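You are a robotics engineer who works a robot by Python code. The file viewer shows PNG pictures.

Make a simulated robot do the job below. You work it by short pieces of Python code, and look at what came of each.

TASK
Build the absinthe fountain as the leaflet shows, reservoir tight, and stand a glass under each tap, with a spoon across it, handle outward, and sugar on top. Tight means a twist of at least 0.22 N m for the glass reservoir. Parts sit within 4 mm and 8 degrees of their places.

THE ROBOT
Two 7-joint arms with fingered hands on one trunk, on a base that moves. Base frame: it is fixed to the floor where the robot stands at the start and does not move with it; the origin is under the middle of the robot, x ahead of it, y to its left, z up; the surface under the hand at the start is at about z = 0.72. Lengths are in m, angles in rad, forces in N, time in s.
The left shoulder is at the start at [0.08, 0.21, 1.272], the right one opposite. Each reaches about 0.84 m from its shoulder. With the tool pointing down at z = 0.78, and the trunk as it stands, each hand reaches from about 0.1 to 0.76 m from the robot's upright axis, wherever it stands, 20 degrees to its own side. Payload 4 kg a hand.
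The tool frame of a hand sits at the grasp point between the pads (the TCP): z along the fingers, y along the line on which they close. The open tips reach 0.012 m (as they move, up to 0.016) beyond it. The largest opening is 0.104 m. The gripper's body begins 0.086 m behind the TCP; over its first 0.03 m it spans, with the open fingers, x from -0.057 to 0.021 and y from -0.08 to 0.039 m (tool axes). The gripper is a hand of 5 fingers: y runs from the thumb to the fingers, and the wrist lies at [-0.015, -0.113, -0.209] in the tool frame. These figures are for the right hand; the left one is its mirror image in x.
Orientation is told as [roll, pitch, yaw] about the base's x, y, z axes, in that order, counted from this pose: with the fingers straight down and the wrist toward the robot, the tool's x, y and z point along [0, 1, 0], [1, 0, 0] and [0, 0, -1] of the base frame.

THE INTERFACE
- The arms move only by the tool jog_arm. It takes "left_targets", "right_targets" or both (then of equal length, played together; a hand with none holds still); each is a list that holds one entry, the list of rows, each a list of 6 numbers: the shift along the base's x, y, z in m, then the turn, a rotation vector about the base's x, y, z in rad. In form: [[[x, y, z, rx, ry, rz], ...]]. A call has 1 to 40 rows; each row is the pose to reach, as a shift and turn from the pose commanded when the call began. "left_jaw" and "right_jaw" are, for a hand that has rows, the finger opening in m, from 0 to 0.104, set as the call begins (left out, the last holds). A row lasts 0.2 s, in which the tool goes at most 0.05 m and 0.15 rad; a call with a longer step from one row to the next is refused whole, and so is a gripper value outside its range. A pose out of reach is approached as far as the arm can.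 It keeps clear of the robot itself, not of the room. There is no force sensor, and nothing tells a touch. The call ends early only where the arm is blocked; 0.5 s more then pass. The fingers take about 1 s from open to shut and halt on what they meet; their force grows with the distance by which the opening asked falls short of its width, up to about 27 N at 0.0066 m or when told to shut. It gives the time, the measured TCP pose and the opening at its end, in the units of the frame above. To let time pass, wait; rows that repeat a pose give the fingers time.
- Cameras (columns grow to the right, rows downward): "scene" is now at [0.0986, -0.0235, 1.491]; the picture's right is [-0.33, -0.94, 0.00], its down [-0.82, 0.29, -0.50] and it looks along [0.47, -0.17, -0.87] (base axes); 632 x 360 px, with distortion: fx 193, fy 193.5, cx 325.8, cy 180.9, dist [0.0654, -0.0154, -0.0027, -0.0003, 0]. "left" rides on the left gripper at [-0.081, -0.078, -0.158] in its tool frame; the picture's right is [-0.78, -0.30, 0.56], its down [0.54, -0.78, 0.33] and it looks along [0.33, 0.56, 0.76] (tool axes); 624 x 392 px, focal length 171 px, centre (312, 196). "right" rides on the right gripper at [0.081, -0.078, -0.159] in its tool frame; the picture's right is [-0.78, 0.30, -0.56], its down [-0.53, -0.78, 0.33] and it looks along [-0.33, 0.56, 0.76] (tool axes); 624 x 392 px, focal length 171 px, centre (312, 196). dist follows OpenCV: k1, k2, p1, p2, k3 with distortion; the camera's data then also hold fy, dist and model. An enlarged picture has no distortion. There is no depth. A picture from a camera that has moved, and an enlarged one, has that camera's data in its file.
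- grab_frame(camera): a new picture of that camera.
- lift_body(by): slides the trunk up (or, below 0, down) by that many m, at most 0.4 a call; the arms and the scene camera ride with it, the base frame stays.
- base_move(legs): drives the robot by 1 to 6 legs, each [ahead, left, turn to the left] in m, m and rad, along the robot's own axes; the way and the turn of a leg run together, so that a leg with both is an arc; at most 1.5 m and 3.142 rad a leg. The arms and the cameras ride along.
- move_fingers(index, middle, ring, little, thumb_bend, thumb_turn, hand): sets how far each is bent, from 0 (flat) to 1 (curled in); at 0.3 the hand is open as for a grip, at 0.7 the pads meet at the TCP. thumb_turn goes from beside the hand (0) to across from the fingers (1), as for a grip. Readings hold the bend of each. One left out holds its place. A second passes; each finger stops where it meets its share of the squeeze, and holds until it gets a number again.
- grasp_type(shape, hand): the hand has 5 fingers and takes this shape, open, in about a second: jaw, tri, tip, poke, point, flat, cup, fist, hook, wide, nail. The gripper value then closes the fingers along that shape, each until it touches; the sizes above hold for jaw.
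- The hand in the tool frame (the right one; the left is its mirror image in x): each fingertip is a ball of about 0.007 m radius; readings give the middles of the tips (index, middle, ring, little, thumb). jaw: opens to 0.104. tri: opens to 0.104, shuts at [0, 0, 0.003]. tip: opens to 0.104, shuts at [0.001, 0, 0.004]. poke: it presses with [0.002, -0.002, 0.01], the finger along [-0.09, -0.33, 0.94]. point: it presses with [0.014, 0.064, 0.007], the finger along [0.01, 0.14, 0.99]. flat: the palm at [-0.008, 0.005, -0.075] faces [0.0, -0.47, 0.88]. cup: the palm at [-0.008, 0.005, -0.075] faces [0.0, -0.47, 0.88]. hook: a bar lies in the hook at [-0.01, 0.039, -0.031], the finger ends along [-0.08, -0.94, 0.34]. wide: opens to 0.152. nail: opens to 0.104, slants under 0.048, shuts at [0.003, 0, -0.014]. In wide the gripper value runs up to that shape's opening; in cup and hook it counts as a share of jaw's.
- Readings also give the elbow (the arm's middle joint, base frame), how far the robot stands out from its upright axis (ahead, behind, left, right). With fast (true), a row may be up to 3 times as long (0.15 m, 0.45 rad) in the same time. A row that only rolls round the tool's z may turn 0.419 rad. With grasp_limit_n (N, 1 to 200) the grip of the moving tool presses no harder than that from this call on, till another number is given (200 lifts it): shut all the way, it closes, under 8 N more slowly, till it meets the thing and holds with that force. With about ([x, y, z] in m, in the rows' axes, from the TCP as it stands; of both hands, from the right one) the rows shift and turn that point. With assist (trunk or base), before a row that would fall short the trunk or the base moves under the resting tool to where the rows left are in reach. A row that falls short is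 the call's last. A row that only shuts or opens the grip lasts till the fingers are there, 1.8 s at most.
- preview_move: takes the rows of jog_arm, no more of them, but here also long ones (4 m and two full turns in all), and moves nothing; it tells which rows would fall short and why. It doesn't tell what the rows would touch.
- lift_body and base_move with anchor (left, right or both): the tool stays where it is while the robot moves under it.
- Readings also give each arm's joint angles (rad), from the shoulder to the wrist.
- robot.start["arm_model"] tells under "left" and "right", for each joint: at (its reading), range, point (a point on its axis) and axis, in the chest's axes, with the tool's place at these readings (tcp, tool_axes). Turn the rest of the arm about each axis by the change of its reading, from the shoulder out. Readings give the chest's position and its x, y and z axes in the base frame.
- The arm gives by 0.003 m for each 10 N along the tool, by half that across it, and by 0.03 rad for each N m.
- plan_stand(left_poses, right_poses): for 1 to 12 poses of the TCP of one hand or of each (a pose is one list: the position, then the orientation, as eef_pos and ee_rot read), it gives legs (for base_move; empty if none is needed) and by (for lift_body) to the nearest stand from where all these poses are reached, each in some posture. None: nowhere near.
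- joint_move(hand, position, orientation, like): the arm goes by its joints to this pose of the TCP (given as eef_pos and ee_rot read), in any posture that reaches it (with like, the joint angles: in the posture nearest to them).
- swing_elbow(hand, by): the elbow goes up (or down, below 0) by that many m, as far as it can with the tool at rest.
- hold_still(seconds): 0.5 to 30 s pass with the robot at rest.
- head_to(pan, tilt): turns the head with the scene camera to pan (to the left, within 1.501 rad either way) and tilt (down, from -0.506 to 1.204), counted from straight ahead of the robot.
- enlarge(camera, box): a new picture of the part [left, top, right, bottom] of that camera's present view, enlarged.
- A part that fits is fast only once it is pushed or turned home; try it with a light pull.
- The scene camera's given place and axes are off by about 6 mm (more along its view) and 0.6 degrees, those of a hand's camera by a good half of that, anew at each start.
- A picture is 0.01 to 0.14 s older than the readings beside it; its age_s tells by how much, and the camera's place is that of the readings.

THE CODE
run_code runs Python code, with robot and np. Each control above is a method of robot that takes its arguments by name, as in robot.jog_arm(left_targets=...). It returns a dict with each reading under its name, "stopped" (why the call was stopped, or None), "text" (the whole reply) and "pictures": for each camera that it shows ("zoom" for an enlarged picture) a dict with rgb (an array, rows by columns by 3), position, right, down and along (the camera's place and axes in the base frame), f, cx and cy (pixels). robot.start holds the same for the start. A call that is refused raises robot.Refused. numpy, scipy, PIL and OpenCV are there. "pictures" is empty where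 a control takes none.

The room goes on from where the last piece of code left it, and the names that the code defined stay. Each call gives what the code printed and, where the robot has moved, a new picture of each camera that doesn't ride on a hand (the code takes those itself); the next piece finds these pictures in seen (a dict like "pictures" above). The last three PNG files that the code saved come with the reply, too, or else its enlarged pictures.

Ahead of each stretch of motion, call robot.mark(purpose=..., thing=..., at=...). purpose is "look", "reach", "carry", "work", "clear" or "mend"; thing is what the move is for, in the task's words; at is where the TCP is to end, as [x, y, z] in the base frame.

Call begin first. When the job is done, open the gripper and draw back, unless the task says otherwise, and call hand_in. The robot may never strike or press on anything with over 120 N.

Request:
begin()

```text
The code runs in /workdir/runs/start0.
t: 0.0
left_eef_pos: [0.5337, 0.1193, 1.0122]
left_ee_rot: [0.001, 0.001, 0.0]
left_width: 0.1037
left_shape: jaw
left_bend: [0.3, 0.3, 0.3, 0.3, 0.3, 0.97]
left_fingertips: [[-0.0051, 0.0582, 0.0026], [0.0108, 0.0596, 0.0043], [0.0286, 0.0602, 0.0001], [0.0444, 0.0576, -0.0189], [-0.0007, -0.0589, 0.0019]]
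left_joint angles: [-0.11, 0.546, -0.138, 1.77, -0.08, -1.682, 0.216]
left_elbow: [0.2215, 0.1963, 1.0055]
right_eef_pos: [0.3542, -0.2412, 1.034]
right_ee_rot: [0.001, 0.001, 0.0]
right_width: 0.1036
right_shape: jaw
right_bend: [0.3, 0.3, 0.3, 0.3, 0.3, 0.97]
right_fingertips: [[0.0056, 0.0591, 0.0028], [-0.0111, 0.059, 0.0042], [-0.0281, 0.0591, 0.0006], [-0.0436, 0.0566, -0.0187], [-0.0004, -0.0597, 0.0021]]
right_joint angles: [-0.045, 0.188, 0.346, 2.447, 0.138, -2.002, -0.216]
right_elbow: [0.1181, -0.2035, 0.9765]
trunk travel left (down, up): [-0.647, 0.193]
robot x, y, heading: [0.003, 0.0002, -0.001]
stands out: [0.609, 0.27, 0.281, 0.303]
chest position: [0.0034, -0.0005, 1.2705]
chest axes: [[1.0, 0.0, -0.0021], [0.0, 1.0, 0.0002], [0.0021, -0.0002, 1.0]]
head pan, tilt: [-0.339, 1.049]
at 0 s; pictures: scene
```

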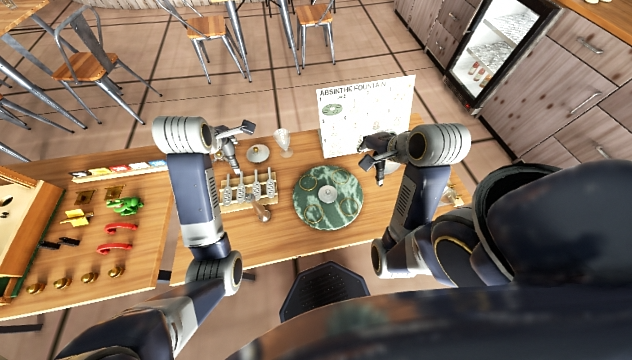

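```python
from PIL import Image
print(robot.start.keys())
print(robot.start['arm_model'])
def sv(p,name):
    Image.fromarray(p['rgb']).save(name)
r=robot.enlarge(camera='scene',box=[305,65,425,165]); 
print({k:v for k,v in r['pictures']['zoom'].items() if k!='rgb'}, r['pictures']['zoom']['rgb'].shape)
r=robot.enlarge(camera='scene',box=[200,115,320,235]); 
r=robot.enlarge(camera='scene',box=[280,145,400,245]); 
```

```text
dict_keys(['stopped', 'text', 't', 'left_eef_pos', 'left_ee_rot', 'left_width', 'left_shape', 'left_bend', 'left_fingertips', 'left_joint angles', 'left_elbow', 'right_eef_pos', 'right_ee_rot', 'right_width', 'right_shape', 'right_bend', 'right_fingertips', 'right_joint angles', 'right_elbow', 'trunk travel left (down, up)', 'robot x, y, heading', 'stands out', 'chest position', 'chest axes', 'head pan, tilt', 'pictures', 'arm_model'])
{'left': {'at': [-0.11083, 0.54576, -0.13718, 1.77029, -0.07994, -1.68197, 0.2166], 'range': [[-1.8675, 1.8675], [-1.15192, 2.16421], [-2.56563, 2.56563], [0.03491, 2.56563], [-2.86234, 2.86234], [-2.00713, 2.00713], [-3.00197, 3.00197]], 'point': [[0.0772, 0.2103, 0.0702], [0.0774, 0.2103, 0.0002], [0.124, 0.2051, -0.0766], [0.2162, 0.1976, -0.2662], [0.2706, 0.1792, -0.1867], [0.4147, 0.1356, -0.0491], [0.457, 0.1356, -0.1048]], 'axis': [[-0.0021, 0.0002, 1.0], [-0.1105, -0.9939, 0.0], [-0.5176, 0.0576, 0.8537], [-0.2256, -0.9716, -0.0712], [-0.7064, 0.2135, -0.6748], [-0.1713, -0.9767, -0.1296], [-0.6041, 0.0002, 0.7969]], 'slides': [False, False, False, False, False, False, False], 'tcp': [0.5287, 0.1206, -0.258], 'tool_axes': [[0.0001, 1.0, -0.0002], [1.0, -0.0001, 0.0029], [0.0029, -0.0002, -1.0]]}, 'right': {'at': [-0.0459, 0.18867, 0.3454, 2.44782, 0.13718, -2.00189, -0.2159], 'range': [[-1.8675, 1.8675], [-1.15192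, 2.16421], [-2.56563, 2.56563], [0.03491, 2.56563], [-2.86234, 2.86234], [-2.00713, 2.00713], [-3.00197, 3.00197]], 'point': [[0.0772, -0.2097, 0.0703], [0.0774, -0.2097, 0.0003], [0.0944, -0.2089, -0.0881], [0.1154, -0.2013, -0.2978], [0.1422, -0.2156, -0.2046], [0.2349, -0.2555, -0.0273], [0.2772, -0.2555, -0.0831]], 'axis': [[0.0021, -0.0002, -1.0], [0.0459, -0.9989, 0.0003], [0.1893, 0.0084, -0.9819], [-0.2889, -0.9552, -0.0638], [0.4546, -0.1956, 0.869], [-0.1709, -0.9766, -0.1304], [0.6043, 0.0006, -0.7968]], 'slides': [False, False, False, False, False, False, False], 'tcp': [0.349, -0.2403, -0.2362], 'tool_axes': [[0.0002, 1.0, 0.0009], [1.0, -0.0002, 0.0031], [0.0031, 0.0009, -1.0]]}}
{'position': array([ 0.0986, -0.0235,  1.491 ]), 'right': array([-3.319e-01, -9.433e-01,  5.000e-04]), 'down': array([-0.8188,  0.2879, -0.4968]), 'along': array([ 0.4685, -0.1653, -0.8679]), 'f': 710.1, 'cx': 174.5, 'cy': 414.4, 'age_s': 0.038} (357, 632, 3)
at 0 s; pictures: 002_zoom.png, 003_zoom.png, 004_zoom.png
```

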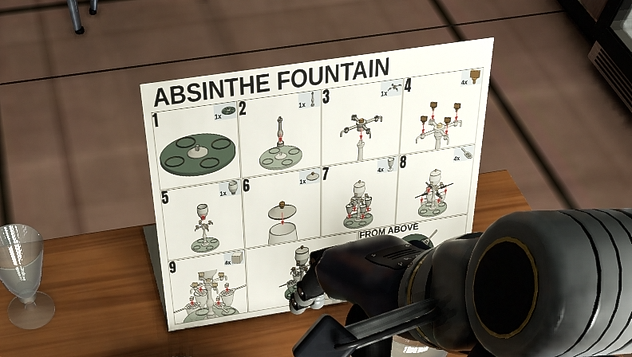

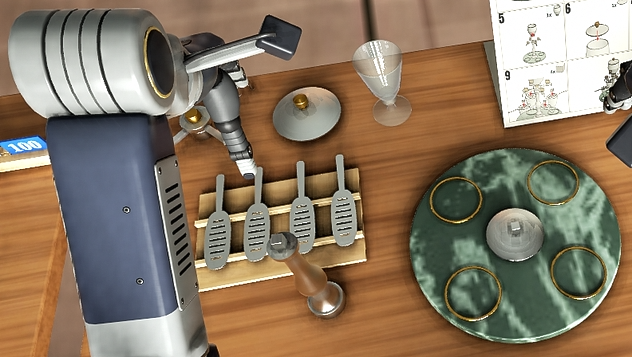

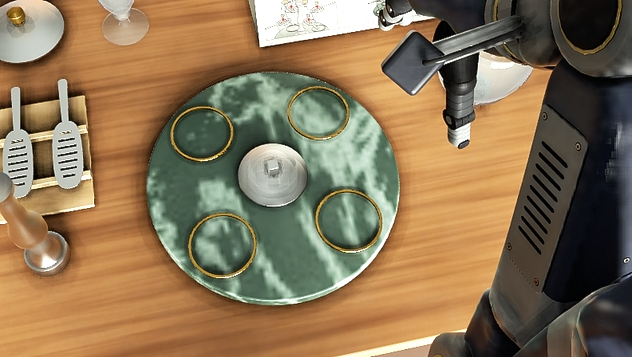

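```python
r=robot.enlarge(camera='scene',box=[318,84,372,116]); 
r=robot.enlarge(camera='scene',box=[362,78,416,112]); 
r=robot.enlarge(camera='scene',box=[318,108,372,140]); 
```

```text
at 0 s; pictures: 005_zoom.png, 006_zoom.png, 007_zoom.png
```

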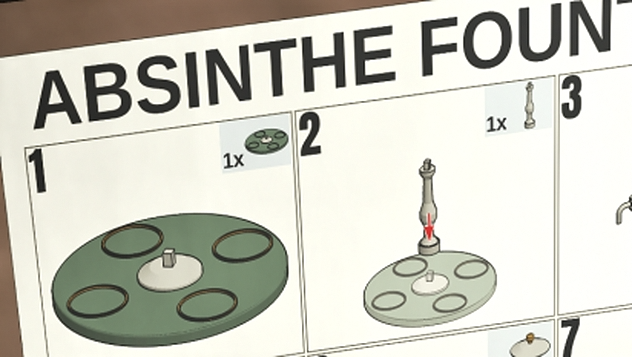

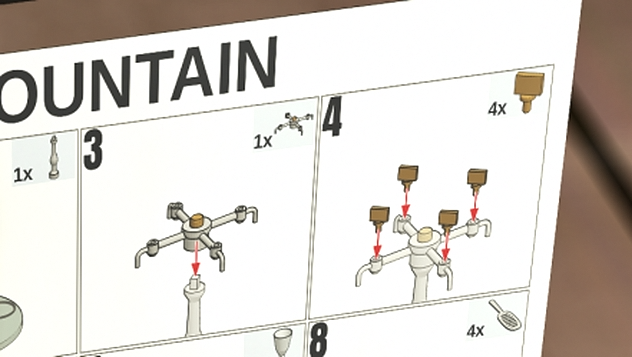

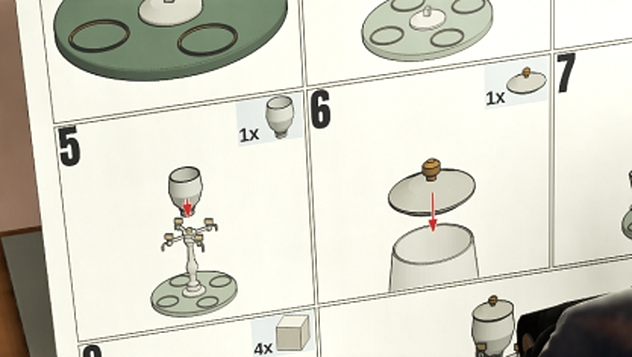

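```python
r=robot.enlarge(camera='scene',box=[362,104,416,138]); sv(r['pictures']['zoom'],'a.png')
L=robot.grab_frame(camera='left'); sv(L['pictures']['left'],'b.png')
R=robot.grab_frame(camera='right'); sv(R['pictures']['right'],'c.png')
print({k:v for k,v in L['pictures']['left'].items() if k!='rgb'})
print({k:v for k,v in R['pictures']['right'].items() if k!='rgb'})
print({k:v for k,v in robot.start['pictures']['scene'].items() if k!='rgb'})
```

```text
{'position': array([0.4546, 0.0393, 1.1696]), 'right': array([-0.2962, -0.7753, -0.5578]), 'down': array([-0.7768,  0.5354, -0.3317]), 'along': array([ 0.5558,  0.335 , -0.7609]), 'f': 170.9, 'cx': 312.0, 'cy': 196.0, 'age_s': 0.037}
{'position': array([ 0.2753, -0.1588,  1.1929]), 'right': array([ 0.2972, -0.7762,  0.5559]), 'down': array([-0.7764, -0.5354, -0.3327]), 'along': array([ 0.5558, -0.3327, -0.7618]), 'f': 170.9, 'cx': 312.0, 'cy': 196.0, 'age_s': 0.037}
{'position': array([ 0.0986, -0.0235,  1.491 ]), 'right': array([-3.319e-01, -9.433e-01,  5.000e-04]), 'down': array([-0.8188,  0.2879, -0.4968]), 'along': array([ 0.4685, -0.1653, -0.8679]), 'f': 193.0, 'cx': 325.8, 'cy': 180.9, 'fy': 193.5, 'dist': array([ 0.0654, -0.0154, -0.0027, -0.0003,  0.    ]), 'model': 'radial', 'age_s': 0.038}
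at 0 s; pictures: a.png, b.png, c.png
```

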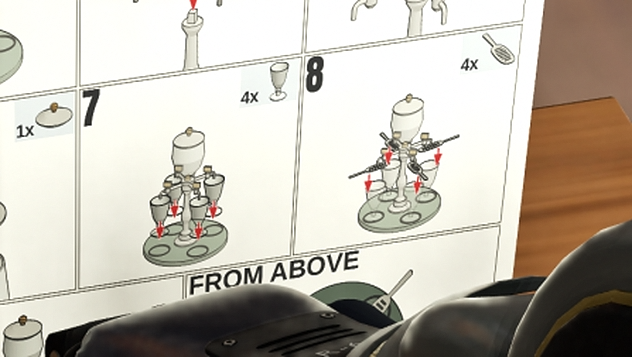

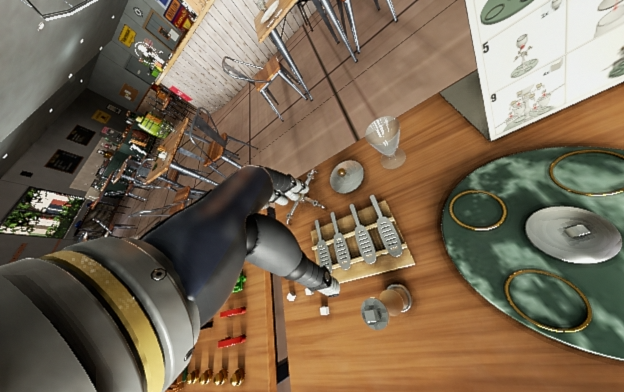

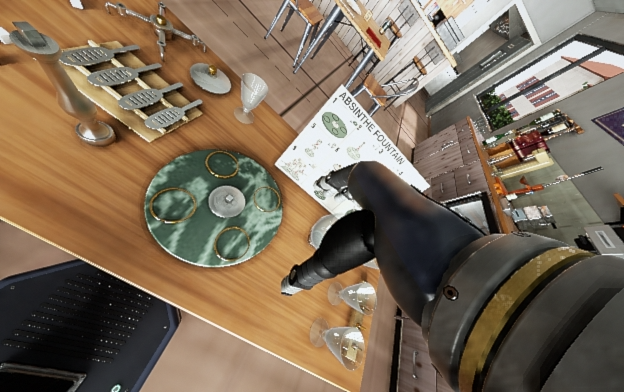

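```python
r=robot.enlarge(camera='right',box=[290,200,400,380]); sv(r['pictures']['zoom'],'a.png')
r=robot.enlarge(camera='right',box=[0,0,280,160]); sv(r['pictures']['zoom'],'b.png')
r=robot.enlarge(camera='left',box=[260,150,440,340]); sv(r['pictures']['zoom'],'c.png')
```

```text
at 0 s; pictures: a.png, b.png, c.png
```

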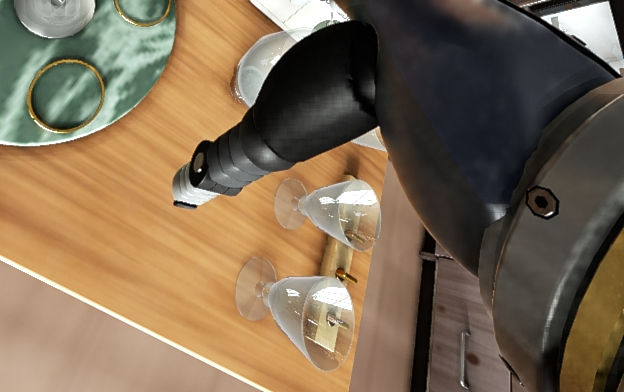

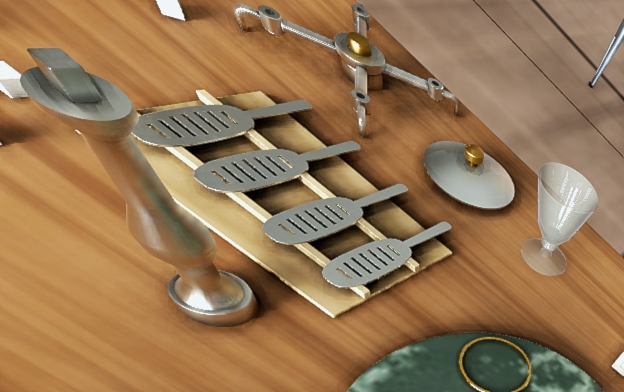

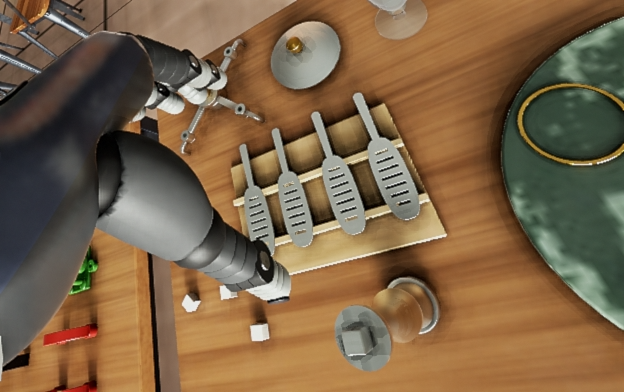

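```python
r=robot.enlarge(camera='right',box=[270,110,400,215]); sv(r['pictures']['zoom'],'a.png')
r=robot.enlarge(camera='left',box=[480,20,624,140]); sv(r['pictures']['zoom'],'b.png')
r=robot.enlarge(camera='scene',box=[400,150,490,230]); sv(r['pictures']['zoom'],'c.png')
```

```text
at 0 s; pictures: a.png, b.png, c.png
```

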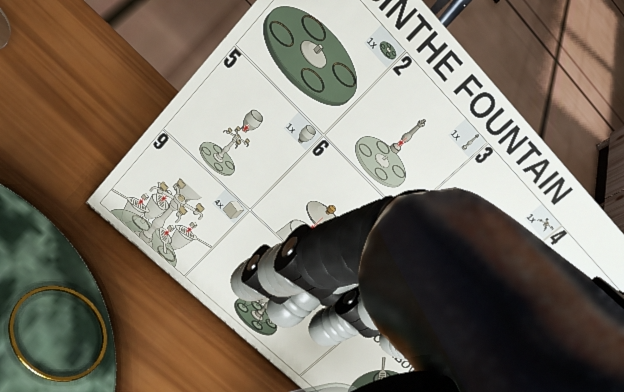

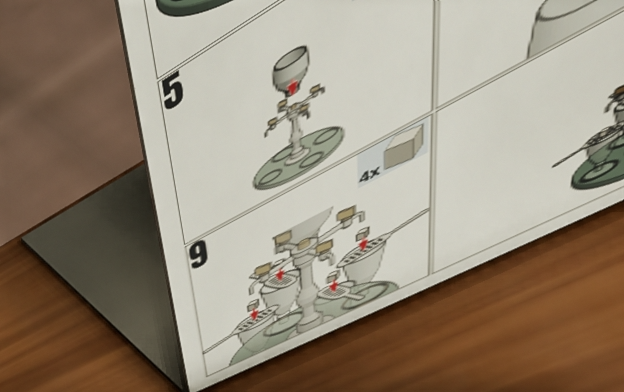

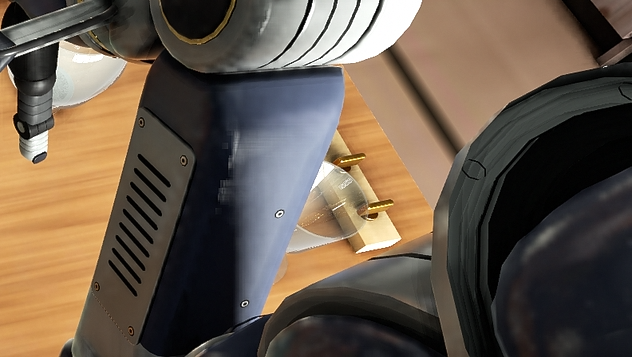

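```python
import cv2, json
from scipy.spatial.transform import Rotation as Rot
from PIL import ImageDraw
np.set_printoptions(precision=4,suppress=True,linewidth=160)
def zoom(cam,box):
    return robot.enlarge(camera=cam,box=[int(round(b)) for b in box])['pictures']['zoom']
def grab(cam):
    return robot.grab_frame(camera=cam)['pictures'][cam]
def Rc(p): 
    return np.array([p['right'],p['down'],p['along']],float)
def proj(p,X):
    X=np.asarray(X,float); sh=X.shape[:-1]
    c=(X.reshape(-1,3)-p['position'])@Rc(p).T
    x=c[:,0]/c[:,2]; y=c[:,1]/c[:,2]
    if 'dist' in p and p['dist'] is not None:
        k1,k2,p1,p2,k3=p['dist']; r2=x*x+y*y
        d=1+k1*r2+k2*r2*r2+k3*r2**3
        x,y=x*d+2*p1*x*y+p2*(r2+2*x*x), y*d+p1*(r2+2*y*y)+2*p2*x*y
    u=p['f']*x+p['cx']; v=p.get('fy',p['f'])*y+p['cy']
    u[c[:,2]<=0]=-1e4
    return np.stack([u,v],-1).reshape(sh+(2,))
def ray(p,uv):
    u,v=uv
    if 'dist' in p and p['dist'] is not None:
        K=np.array([[p['f'],0,p['cx']],[0,p.get('fy',p['f']),p['cy']],[0,0,1]])
        x,y=cv2.undistortPoints(np.array([[[u,v]]],float),K,np.array(p['dist']))[0,0]
    else: x=(u-p['cx'])/p['f']; y=(v-p['cy'])/p['f']
    d=np.array([x,y,1.])@Rc(p); return np.array(p['position'],float), d/np.linalg.norm(d)
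def onz(p,uv,z):
    o,d=ray(p,uv); return o+d*(z-o[2])/d[2]
def tri(*obs):
    A=np.zeros((3,3)); b=np.zeros(3); rs=[]
    for p,uv in obs:
        o,d=ray(p,uv); M=np.eye(3)-np.outer(d,d); A+=M; b+=M@o; rs.append((o,M))
    X=np.linalg.solve(A,b)
    return X,[round(float(np.linalg.norm(M@(X-o))),4) for o,M in rs]
def zat(cam,X,half=25,base=None):
    p=base or grab(cam); u,v=proj(p,X); H,W=p['rgb'].shape[:2]
    hw=half*W/H
    u=min(max(u,hw),W-hw); v=min(max(v,half),H-half)
    return zoom(cam,[u-hw,v-half,u+hw,v+half])
def ortho(ps,z,xr,yr,res=0.001,grid=0.05):
    xs=np.arange(xr[1],xr[0],-res); ys=np.arange(yr[1],yr[0],-res)
    X=np.stack(np.broadcast_arrays(xs[:,None],ys[None,:],z),-1)
    out=np.zeros(X.shape,np.uint8)
    for p in ps:
        uv=proj(p,X).astype(np.float32); H,W=p['rgb'].shape[:2]
        m=(uv[...,0]>=0)&(uv[...,0]<=W-1)&(uv[...,1]>=0)&(uv[...,1]<=H-1)
        im=cv2.remap(p['rgb'],uv[...,0],uv[...,1],cv2.INTER_CUBIC)
        out[m]=im[m]
    im=Image.fromarray(out); d=ImageDraw.Draw(im)
    if grid:
        for x in np.arange(np.ceil(xr[0]/grid)*grid,xr[1],grid):
            r=(xr[1]-x)/res; d.line([(0,r),(8,r)],fill=(255,255,0)); d.text((10,r-5),'%.2f'%x,fill=(255,255,0))
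            for y in np.arange(np.ceil(yr[0]/grid)*grid,yr[1],grid):
                c=(yr[1]-y)/res; d.line([(c-2,r),(c+2,r)],fill=(0,255,255)); d.line([(c,r-2),(c,r+2)],fill=(0,255,255))
        for y in np.arange(np.ceil(yr[0]/grid)*grid,yr[1],grid):
            c=(yr[1]-y)/res; d.line([(c,0),(c,8)],fill=(255,255,0)); d.text((c-12,10),'%.2f'%y,fill=(255,255,0))
    return im
def mosaic(cam,box,step=(105,60)):
    ps=[]
    for u in np.arange(box[0],box[2],step[0]-6):
        for v in np.arange(box[1],box[3],step[1]-6):
            p0=BASEP[cam]; H,W=p0['rgb'].shape[:2]
            uu=min(u,W-step[0]); vv=min(v,H-step[1])
            ps.append(zoom(cam,[uu,vv,uu+step[0],vv+step[1]]))
    return ps
BASEP={c:grab(c) for c in ['scene','left','right']}
S0=mosaic('scene',[170,110,480,280]); L0=mosaic('left',[260,90,624,380],(104,65)); R0=mosaic('right',[0,0,400,392],(104,65))
ortho([BASEP['scene']]+S0,0.72,(0.15,0.75),(-0.6,0.4)).save('a.png')
ortho([BASEP['left']]+L0,0.72,(0.15,0.75),(-0.6,0.4)).save('b.png')
ortho([BASEP['right']]+R0,0.72,(0.15,0.75),(-0.6,0.4)).save('c.png')
```

```text
at 0 s; pictures: a.png, b.png, c.png
```

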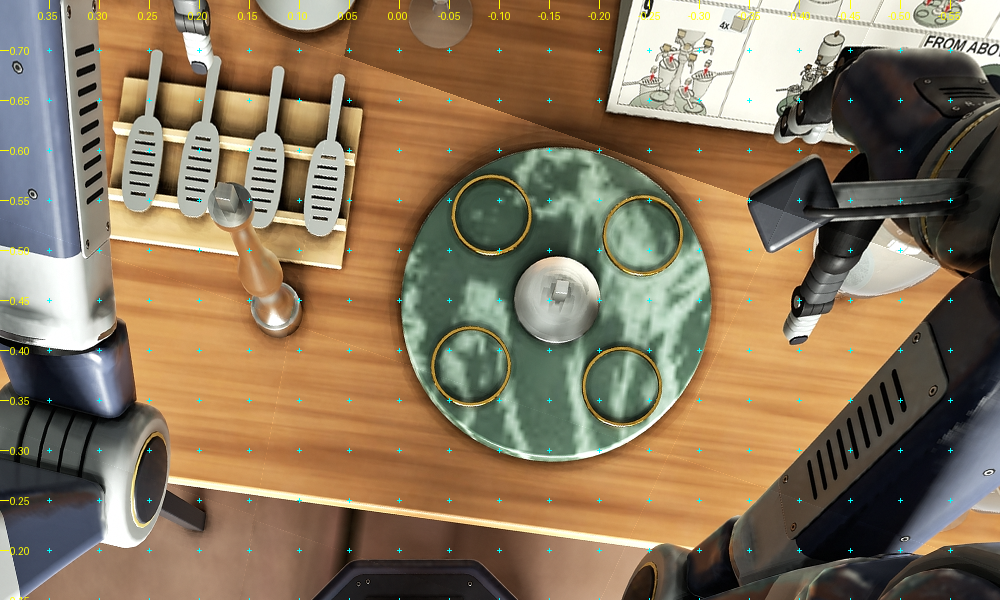

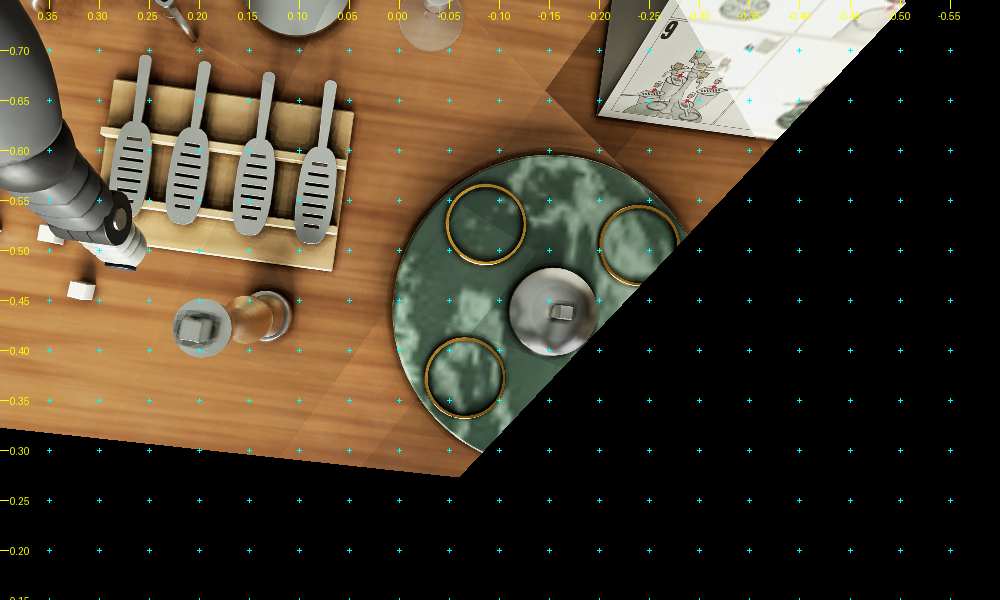

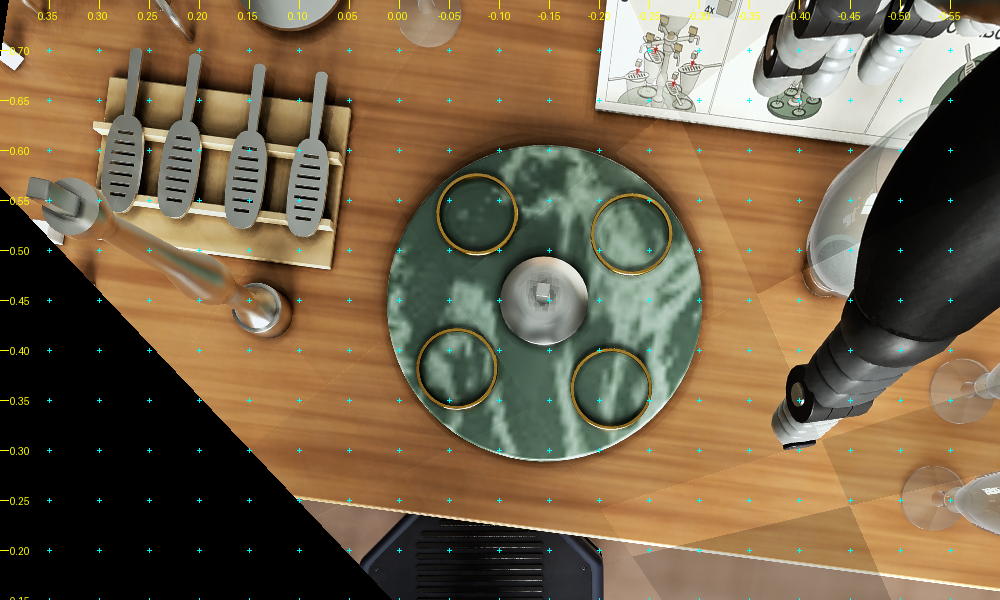

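```python
ortho([BASEP['scene']]+S0,0.72,(0.05,0.95),(-0.8,0.5),res=0.0013).save('a.png')
ortho([BASEP['left']]+L0,0.72,(0.35,0.95),(-0.3,0.5),res=0.0008).save('b.png')
ortho([BASEP['right']]+R0,0.72,(0.05,0.95),(-0.8,0.5),res=0.0013).save('c.png')
```

```text
at 0 s; pictures: a.png, b.png, c.png
```

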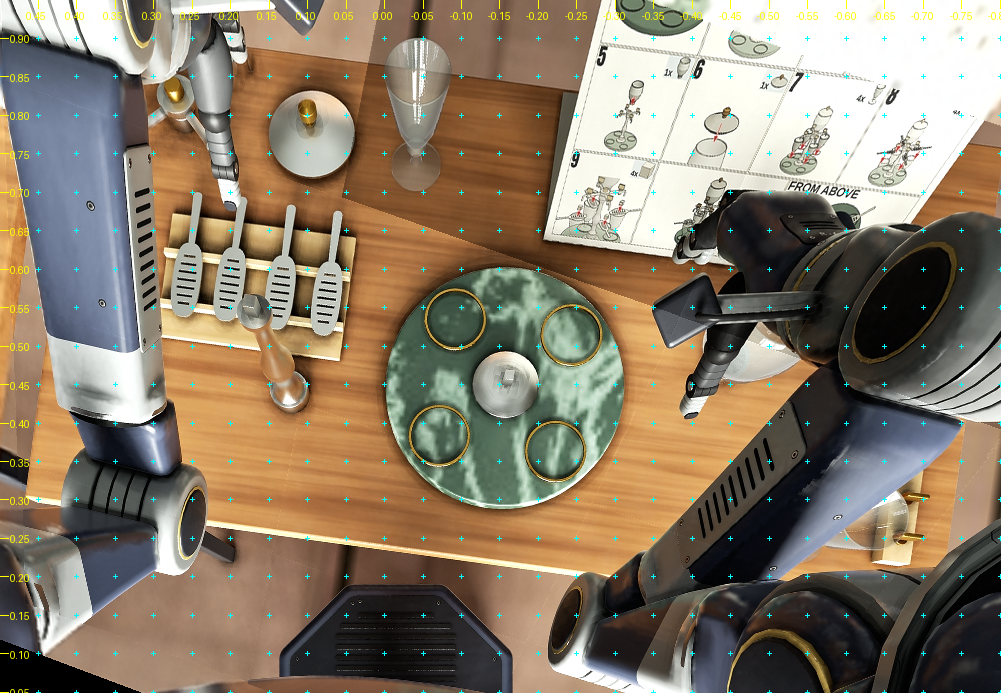

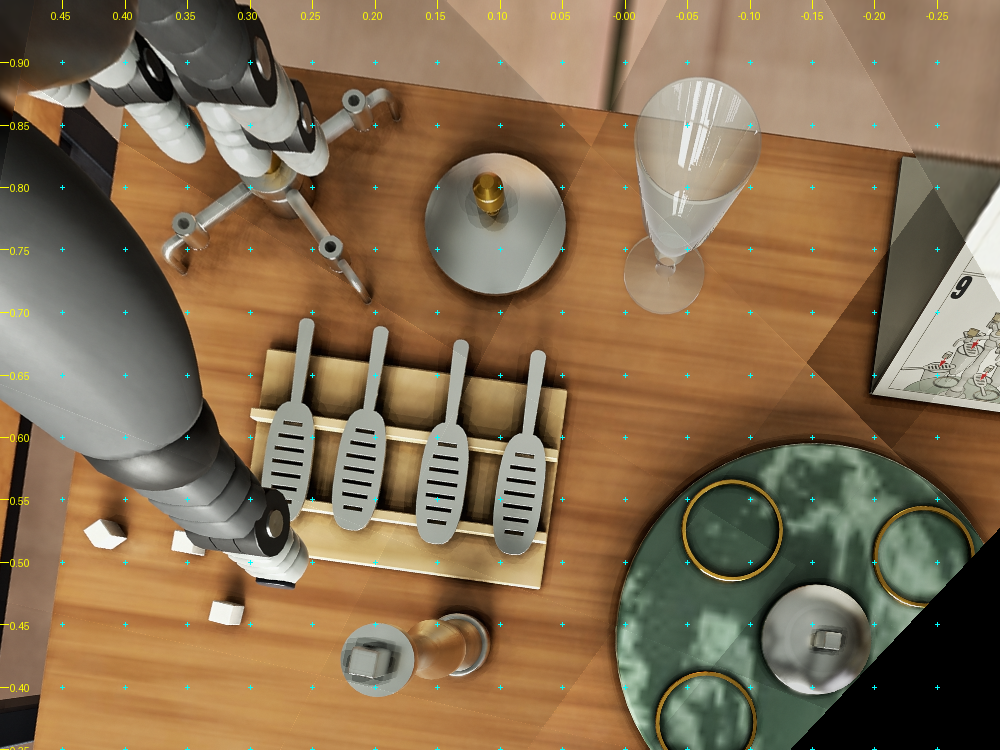

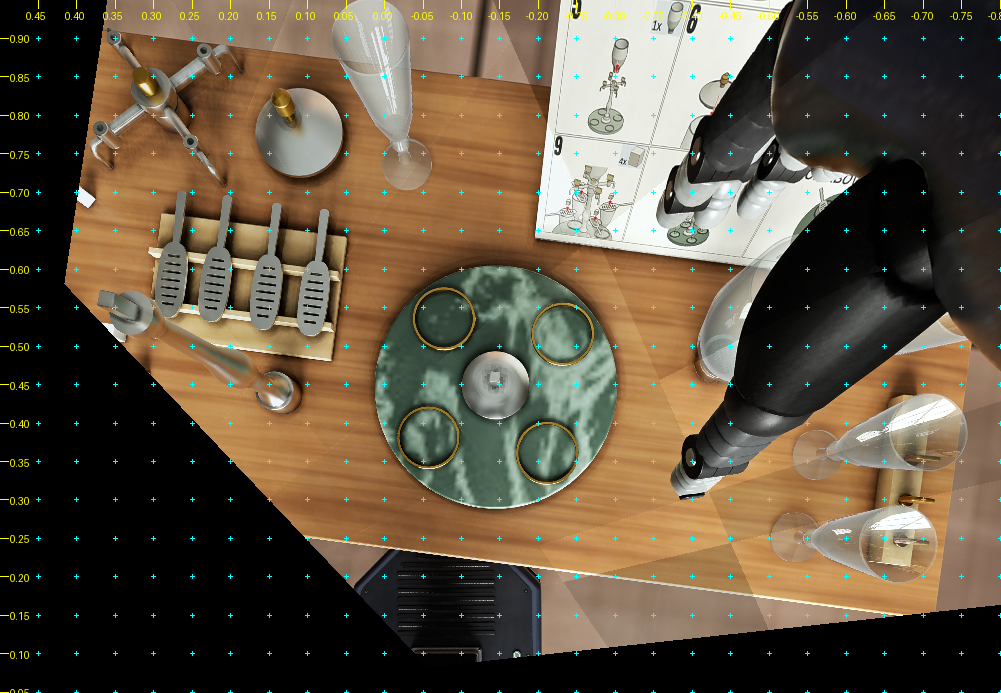

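```python
def show(p,name,marks=None,scale=1,lines=None):
    im=Image.fromarray(p['rgb'])
    if scale!=1: im=im.resize((int(im.width*scale),int(im.height*scale)),Image.BICUBIC)
    d=ImageDraw.Draw(im)
    if marks is not None:
        for X in marks:
            u,v=(proj(p,X)+0.5)*scale-0.5; d.line([(u-3,v),(u+3,v)],fill=(255,0,0)); d.line([(u,v-3),(u,v+3)],fill=(255,0,0))
    if lines is not None:
        for Ln in lines:
            uv=(proj(p,np.array(Ln))+0.5)*scale-0.5; d.line([tuple(q) for q in uv],fill=(255,0,0))
    if name: im.save(name)
    return im
z1=zat('scene',[0.435,0.135,0.83],30); z2=zat('left',[0.435,0.135,0.87],32); z3=zat('right',[0.435,0.135,0.86],70)
show(z1,'a.png');show(z2,'b.png');show(z3,'c.png')
```

```text
at 0 s; pictures: a.png, b.png, c.png
```

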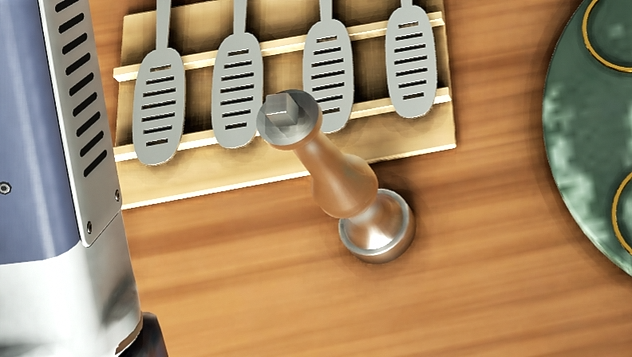

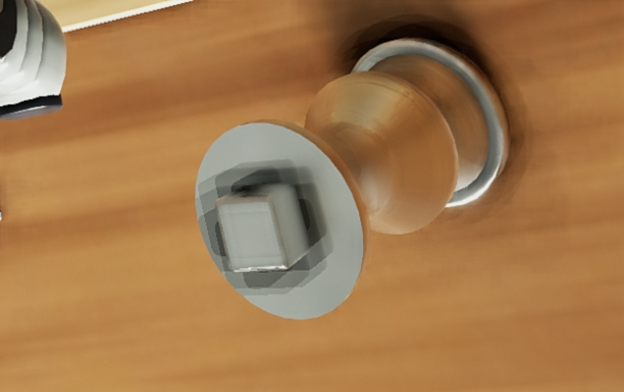

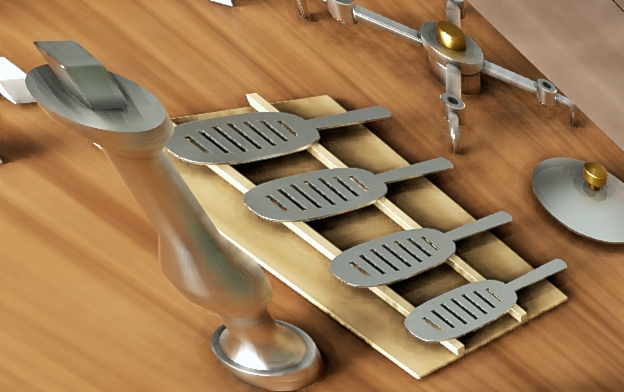

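```python
print('peg top',tri((z1,(279,104)),(z2,(248,233)),(z3,(64,55))))
print('peg top LR',tri((z2,(248,233)),(z3,(64,55))))
for uv in [(216,200),(265,197),(284,268),(231,270)]: print(onz(z2,uv,0.92))
y1=zat('scene',[0.44,-0.15,0.75],14); y2=zat('left',[0.44,-0.145,0.75],32); y3=zat('right',[0.44,-0.145,0.75],18)
show(y1,'a.png');show(y2,'b.png');show(y3,'c.png')
```

```text
peg top (array([0.4336, 0.1259, 0.9318]), [0.0058, 0.0048, 0.0031])
peg top LR (array([0.4353, 0.1326, 0.9271]), [0.0013, 0.0013])
[0.4425 0.1381 0.92  ]
[0.4402 0.128  0.92  ]
[0.4287 0.1302 0.92  ]
[0.4309 0.1408 0.92  ]
at 0 s; pictures: a.png, b.png, c.png
```

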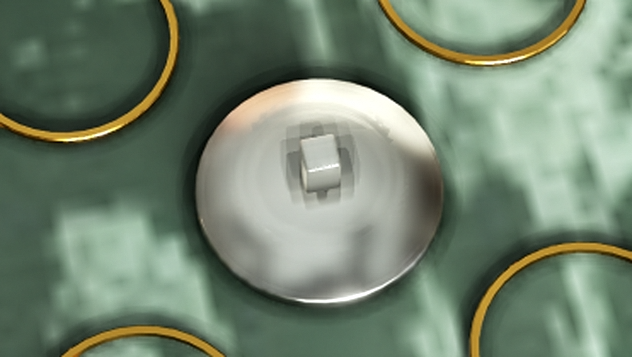

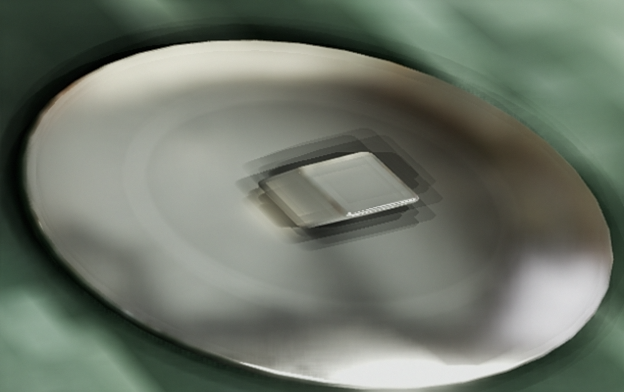

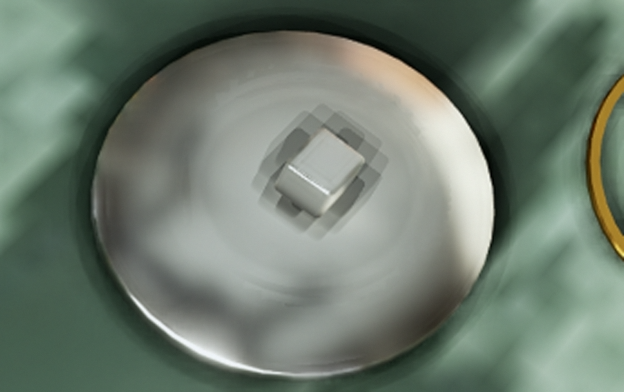

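```python
import time, copy
from scipy.optimize import least_squares
print('base peg',tri((y2,(358,185)),(y3,(327,162))), tri((y1,(320,151)),(y2,(358,185)),(y3,(327,162))))
for uv in [(301,168),(366,152),(419,200),(348,217)]: print(onz(y2,uv,0.76))
for uv in [(288,165),(324,129),(366,159),(331,194)]: print(onz(y3,uv,0.76))
CAL={c:np.zeros(6) for c in ['scene','left','right']}
def cor(p,cam=None,cal=None):
    cam=cam or p['cam']; c=CAL[cam] if cal is None else cal
    q=dict(p); src=p.get('raw',{k:np.array(p[k],float) for k in ['position','right','down','along']}); q['raw']=src; q['cam']=cam
    R=np.array([src['right'],src['down'],src['along']]); U,_,Vt=np.linalg.svd(R); R=U@Vt
    q['position']=src['position']+c[:3]@R
    R2=Rot.from_rotvec(c[3:]).as_matrix().T@R
    q['right'],q['down'],q['along']=R2
    return q
def zoom(cam,box):
    return cor(robot.enlarge(camera=cam,box=[int(round(b)) for b in box])['pictures']['zoom'],cam)
def grab(cam):
    return cor(robot.grab_frame(camera=cam)['pictures'][cam],cam)
def patch(p,X,e1,e2,half,res):
    n=int(round(half/res)); s=np.arange(-n,n+1)*res
    P=X+s[:,None,None]*e2+s[None,:,None]*e1
    uv=proj(p,P).astype(np.float32); H,W=p['rgb'].shape[:2]
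    if uv[...,0].min()<0 or uv[...,1].min()<0 or uv[...,0].max()>W-1 or uv[...,1].max()>H-1: return None
    g=cv2.cvtColor(p['rgb'],cv2.COLOR_RGB2GRAY).astype(np.float32)
    sc=np.sqrt(abs(np.cross(np.append(uv[n,n+1]-uv[n,n],0),np.append(uv[n+1,n]-uv[n,n],0))[2]))
    if sc>1.3: g=cv2.GaussianBlur(g,(0,0),0.45*sc)
    return cv2.remap(g,uv[...,0],uv[...,1],cv2.INTER_CUBIC)
t=time.time(); zz=zoom('right',[100,100,204,165]); print(time.time()-t)
# ring centres/heights
for nm,ps in [('scene',S0),('left',L0),('right',R0)]:
    for i in range(len(ps)): ps[i]=cor(ps[i],nm)
    BASEP[nm]=cor(BASEP[nm],nm)
ortho([BASEP['left']]+L0,0.738,(0.26,0.62),(-0.33,0.03),res=0.0005).save('a.png')
ortho([BASEP['right']]+R0,0.738,(0.26,0.62),(-0.33,0.03),res=0.0005).save('b.png')
ortho([BASEP['scene']]+S0,0.738,(0.26,0.62),(-0.33,0.03),res=0.0005).save('c.png')
```

```text
base peg (array([ 0.4401, -0.1439,  0.7695]), [0.0012, 0.0012]) (array([ 0.4401, -0.1472,  0.769 ]), [0.0059, 0.0037, 0.0028])
[ 0.4457 -0.1431  0.76  ]
[ 0.4442 -0.1535  0.76  ]
[ 0.4326 -0.1522  0.76  ]
[ 0.4339 -0.1411  0.76  ]
[ 0.4398 -0.1381  0.76  ]
[ 0.4513 -0.1397  0.76  ]
[ 0.45   -0.1507  0.76  ]
[ 0.4388 -0.1489  0.76  ]
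1.1345796585083008
at 0 s; pictures: a.png, b.png, c.png
```

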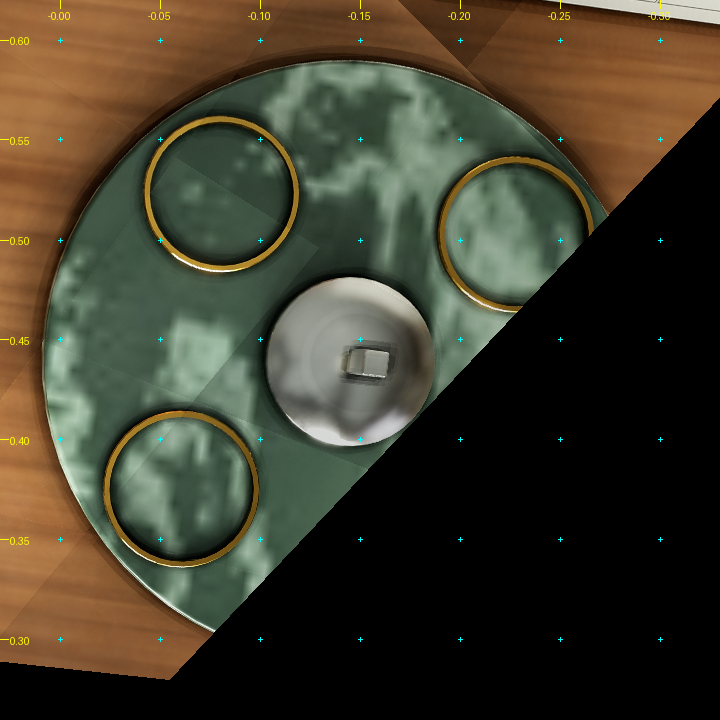

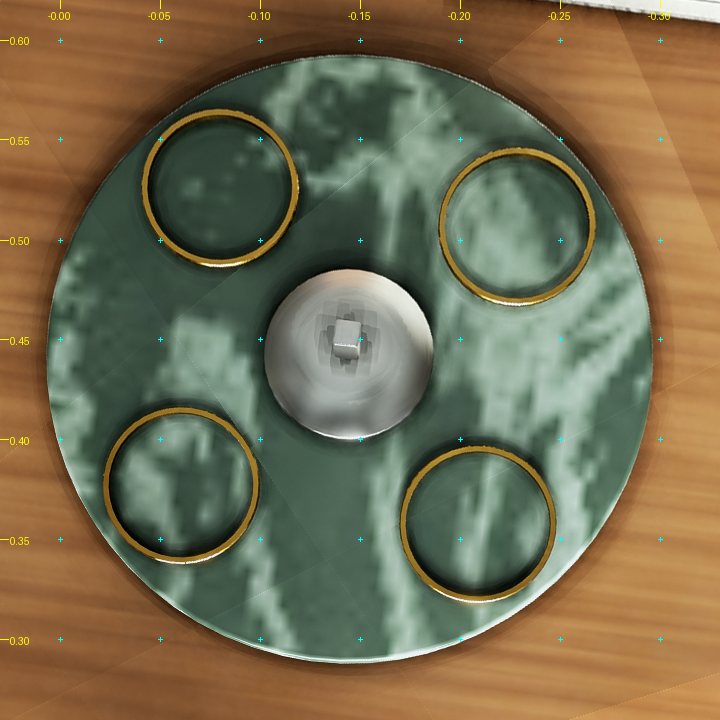

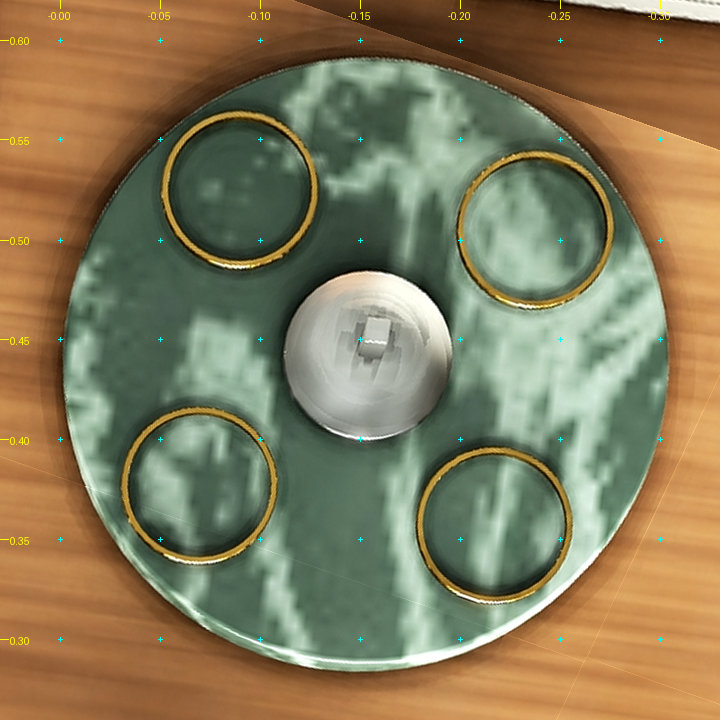

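```python
EX=np.array([1.,0,0]);EY=np.array([0,1.,0]);EZ=np.array([0,0,1.])
VIEWS=[];LM=[];OBS=[]
def findpatch(ps,X,e1,e2,half,res):
    best=None
    for p in ps:
        uv=proj(p,X); H,W=p['rgb'].shape[:2]
        if not(0<uv[0]<W and 0<uv[1]<H): continue
        g=patch(p,X,e1,e2,half,res)
        if g is not None and (best is None or p['f']>best[1]['f']): best=(g,p)
    return best
def hp(g,s=10): return cv2.GaussianBlur(g,(0,0),0.8)-cv2.GaussianBlur(g,(0,0),s)
def addlm(ps,X,half=0.014,res=0.0005,e1=EX,e2=EY,grp=None,minq=0.3):
    X=np.array(X,float); b=findpatch(ps,X,e1,e2,half,res)
    if b is None: return
    g=hp(b[0]); gx=cv2.Sobel(g,cv2.CV_32F,1,0)/8; gy=cv2.Sobel(g,cv2.CV_32F,0,1)/8
    ev=np.linalg.eigvalsh([[np.mean(gx*gx),np.mean(gx*gy)],[np.mean(gx*gy),np.mean(gy*gy)]])
    if ev[0]<minq or ev[0]/ev[1]<0.12: return
    LM.append(dict(X=X,e1=e1,e2=e2,half=half,res=res,T=b[0],grp=grp,on=True))
def addview(cam,ps,search=0.012,thr=0.8,name=''):
    ps=[cor(p,cam) for p in ps]
    vi=len(VIEWS); VIEWS.append(dict(cam=cam,p={k:v for k,v in ps[0].items() if k!='rgb'},name=name)); n=0
    for li,l in enumerate(LM):
        if not l['on']: continue
        b=findpatch(ps,l['X'],l['e1'],l['e2'],l['half']+search,l['res'])
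        if b is None: continue
        G=hp(b[0]); T=hp(l['T']); m=6; T=T[m:-m,m:-m]
        c=cv2.matchTemplate(G,T,cv2.TM_CCOEFF_NORMED); _,mx,_,(j,i)=cv2.minMaxLoc(c)
        if mx<thr or i in(0,c.shape[0]-1) or j in (0,c.shape[1]-1): continue
        gx=(c[i,j+1]-c[i,j-1])/2; gy=(c[i+1,j]-c[i-1,j])/2
        Hh=np.array([[c[i,j+1]+c[i,j-1]-2*mx,(c[i+1,j+1]+c[i-1,j-1]-c[i+1,j-1]-c[i-1,j+1])/4],[0,c[i+1,j]+c[i-1,j]-2*mx]]);Hh[1,0]=Hh[0,1]
        dj,di=-np.linalg.solve(Hh,[gx,gy])
        if max(abs(dj),abs(di))>1.5: continue
        o=(np.array([j+dj,i+di])-(np.array(c.shape[::-1])-1)/2)*l['res']
        P=l['X']+o[0]*l['e1']+o[1]*l['e2']; q=b[1]; d=Rc(q)@(P-q['position'])
        OBS.append((vi,li,d/np.linalg.norm(d))); n+=1
    return n
def addman(p,uv,li):
    # manual observation
    for vi,v in enumerate(VIEWS):
        if v['cam']==p['cam'] and np.allclose(v['p']['raw']['position'],p['raw']['position'],atol=1e-5): break
    else:
        vi=len(VIEWS); VIEWS.append(dict(cam=p['cam'],p={k:v for k,v in p.items() if k!='rgb'},name='man'))
    o,d=ray(p,uv); OBS.append((vi,li,Rc(p)@d))
def newlm(X,grp=None):
    LM.append(dict(X=np.array(X,float),grp=grp,on=False)); return len(LM)-1
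from scipy.sparse import lil_matrix
CAMS=['scene','left','right']; PLZ={}
def ba(verbose=True,sv_t=0.0003,sv_r=0.0008):
    cnt=np.bincount([o[1] for o in OBS],minlength=len(LM)); use=[i for i in range(len(LM)) if cnt[i]>=2]; idx={l:i for i,l in enumerate(use)}
    ob=[o for o in OBS if o[1] in idx]; vi=np.array([o[0] for o in ob]); li=np.array([idx[o[1]] for o in ob]); D=np.array([o[2] for o in ob])
    nv=len(VIEWS); ci=np.array([CAMS.index(v['cam']) for v in VIEWS])
    P0=np.array([v['p']['raw']['position'] for v in VIEWS]); R0_=[]
    for v in VIEWS:
        s=v['p']['raw']; U,_,Vt=np.linalg.svd(np.array([s['right'],s['down'],s['along']])); R0_.append(U@Vt)
    R0_=np.array(R0_)
    grps=sorted({LM[l]['grp'] for l in use if LM[l]['grp']}); gl=[(idx[l],grps.index(LM[l]['grp'])) for l in use if LM[l]['grp']]; gl=np.array(gl).reshape(-1,2)
    a1=np.cross(D,[0,1,0]); a1/=np.linalg.norm(a1,axis=1)[:,None]; a2=np.cross(D,a1)
    sig=np.array([[.004,.004,.008,.008,.008,.008],[.0025,.0025,.004,.005,.005,.005],[.0025,.0025,.004,.005,.005,.005]])
    x0=np.concatenate([np.concatenate([CAL[c] for c in CAMS]),np.zeros(6*nv),np.array([LM[l]['X'] for l in use]).ravel(),[np.mean([LM[l]['X'][2] for l in use if LM[l]['grp']==g]) for g in grps]])
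    o1=18;o2=18+6*nv;o3=o2+3*len(use)
    def f(x,raw=False):
        c=x[:18].reshape(3,6); dv=x[o1:o2].reshape(nv,6); X=x[o2:o3].reshape(-1,3); cv=c[ci]+dv
        P=P0+np.einsum('vi,vij->vj',cv[:,:3],R0_); R=np.einsum('vji,vjk->vik',Rot.from_rotvec(cv[:,3:]).as_matrix(),R0_)
        d=np.einsum('oij,oj->oi',R[vi],X[li]-P[vi]); d/=np.linalg.norm(d,axis=1)[:,None]
        e=np.stack([(d*a1).sum(1),(d*a2).sum(1)],1)/0.0005
        if raw: return e*0.0005
        n=np.linalg.norm(e,axis=1)+1e-9; w=np.sqrt(np.log1p((n/1.5)**2))*1.5/n
        return np.concatenate([(e*w[:,None]).ravel(),(c/sig).ravel(),(dv/np.array([sv_t]*3+[sv_r]*3)).ravel(),(X[gl[:,0],2]-x[o3:][gl[:,1]])/0.0005])
    m=len(f(x0)); S=lil_matrix((m,len(x0)),dtype=int)
    for k in range(len(ob)):
        for r in (2*k,2*k+1):
            S[r,6*ci[vi[k]]:6*ci[vi[k]]+6]=1; S[r,o1+6*vi[k]:o1+6*vi[k]+6]=1; S[r,o2+3*li[k]:o2+3*li[k]+3]=1
    r0=2*len(ob)
    for k in range(o2): S[r0+k,k]=1
    for k,(a,b) in enumerate(gl): S[r0+o2+k,o2+3*a+2]=1; S[r0+o2+k,o3+b]=1
    from scipy.optimize._numdiff import approx_derivative,group_columns
    from scipy.sparse.linalg import spsolve
    from scipy.sparse import identity
    S=S.tocsr(); G=group_columns(S); x=x0.copy(); lam=1e3; cost=np.sum(f(x)**2)
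    for it in range(80):
        J=approx_derivative(f,x,method='2-point',abs_step=1e-7,sparsity=(S,G)); A=(J.T@J).tocsc(); g=J.T@f(x)
        for _ in range(8):
            dx=-spsolve(A+lam*identity(len(x),format='csc'),g); c2=np.sum(f(x+dx)**2)
            if c2<cost: break
            lam*=10
        else: break
        x+=dx; lam=max(lam/5,1e-2); dn=cost-c2; cost=c2
        if dn<1e-3: break
    for i,c in enumerate(CAMS): CAL[c]=x[6*i:6*i+6].copy()
    for l in use: LM[l]['Xe']=x[o2+3*idx[l]:o2+3*idx[l]+3].copy()
    for i,v in enumerate(VIEWS): v['dv']=x[o1+6*i:o1+6*i+6].copy()
    for i,g in enumerate(grps): PLZ[g]=x[o3+i]
    e=np.linalg.norm(f(x,True),axis=1)
    if verbose:
        C=np.linalg.inv(A.toarray()+1e-3*np.eye(len(x))); sd=np.sqrt(np.diag(C))
        for i,c in enumerate(CAMS): print(c,CAL[c]*1000,'+-',np.round(sd[6*i:6*i+6]*1000,1))
        print('obs',len(ob),'lm',len(use),'med mrad',np.median(e)*1000,'90%',np.percentile(e,90)*1000,PLZ,'it',it)
        for i,v in enumerate(VIEWS):
            if (vi==i).any(): print(i,v['cam'],v['name'],(vi==i).sum(),'%.2f'%(np.median(e[vi==i])*1000),np.round(v['dv']*1000,1))
    for l in use:
        if np.linalg.norm(LM[l]['Xe']-LM[l]['X'])<0.02: LM[l]['X']=LM[l]['Xe']
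C0=np.array([0.441,-0.144])
RING0=[C0+0.105*np.array([np.cos(a),np.sin(a)]) for a in np.radians([37.7,127.7,-142.3,-52.3])]
for x in np.arange(0.30,0.59,0.02):
    for y in np.arange(-0.29,0.0,0.02):
        q=np.array([x,y]); r=np.linalg.norm(q-C0)
        if r<0.058 or r>0.138: continue
        if min(abs(np.linalg.norm(q-c)-0.038) for c in RING0)<0.012: continue
        addlm(R0,[x,y,0.738],half=0.013,grp='marble')
print(len(LM))
for x in np.arange(0.24,0.86,0.04):
    for y in np.arange(-0.5,0.42,0.04):
        q=np.array([x,y])
        if np.linalg.norm(q-C0)<0.19: continue
        if y<-0.15 and x>0.55: continue
        if x>0.45 and y>-0.1 : continue
        if x<0.27+0.128*y+0.0: continue
        addlm(S0,[x,y,0.72],half=0.022,res=0.0007,grp='table',minq=0.15)
print(len(LM))
# spoon ends
for X in [(0.508,0.088),(0.516,0.148),(0.524,0.208),(0.585,0.08),(0.593,0.14),(0.601,0.20),(0.655,0.07),(0.663,0.13),(0.67,0.19)]:
    addlm(L0,[X[0],X[1],0.74],half=0.012,grp='spoon')
print(len(LM))
print(addview('scene',S0,0.018),addview('left',L0),addview('right',R0))
ba()
```

```text
42
78
85
62 10 32
scene [-2.5751  0.1749  0.1687 -2.0874 -5.7697 -1.1808] +- [2.8 2.9 5.2 3.8 3.7 3.2]
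left [-0.1992 -0.475  -1.7024  0.1567  0.472  -3.1647] +- [2.2 2.1 3.2 4.3 3.9 3.5]
right [-0.0076  0.8519  1.4759 -1.3425 -1.1942  2.9086] +- [2.  2.1 2.7 3.5 3.6 3.2]
obs 64 lm 29 med mrad 0.0803323771897934 90% 0.2131564141897879 {'marble': np.float64(0.7402379822590931), 'spoon': np.float64(0.7393670349857717)} it 11
0 scene  29 0.10 [-0.   0.   0.  -0.  -0.1 -0. ]
1 left  7 0.09 [-0.  -0.  -0.   0.   0.  -0.1]
2 right  28 0.05 [-0.   0.   0.  -0.  -0.   0.1]
at 0 s; pictures: none, as the robot has not moved
```

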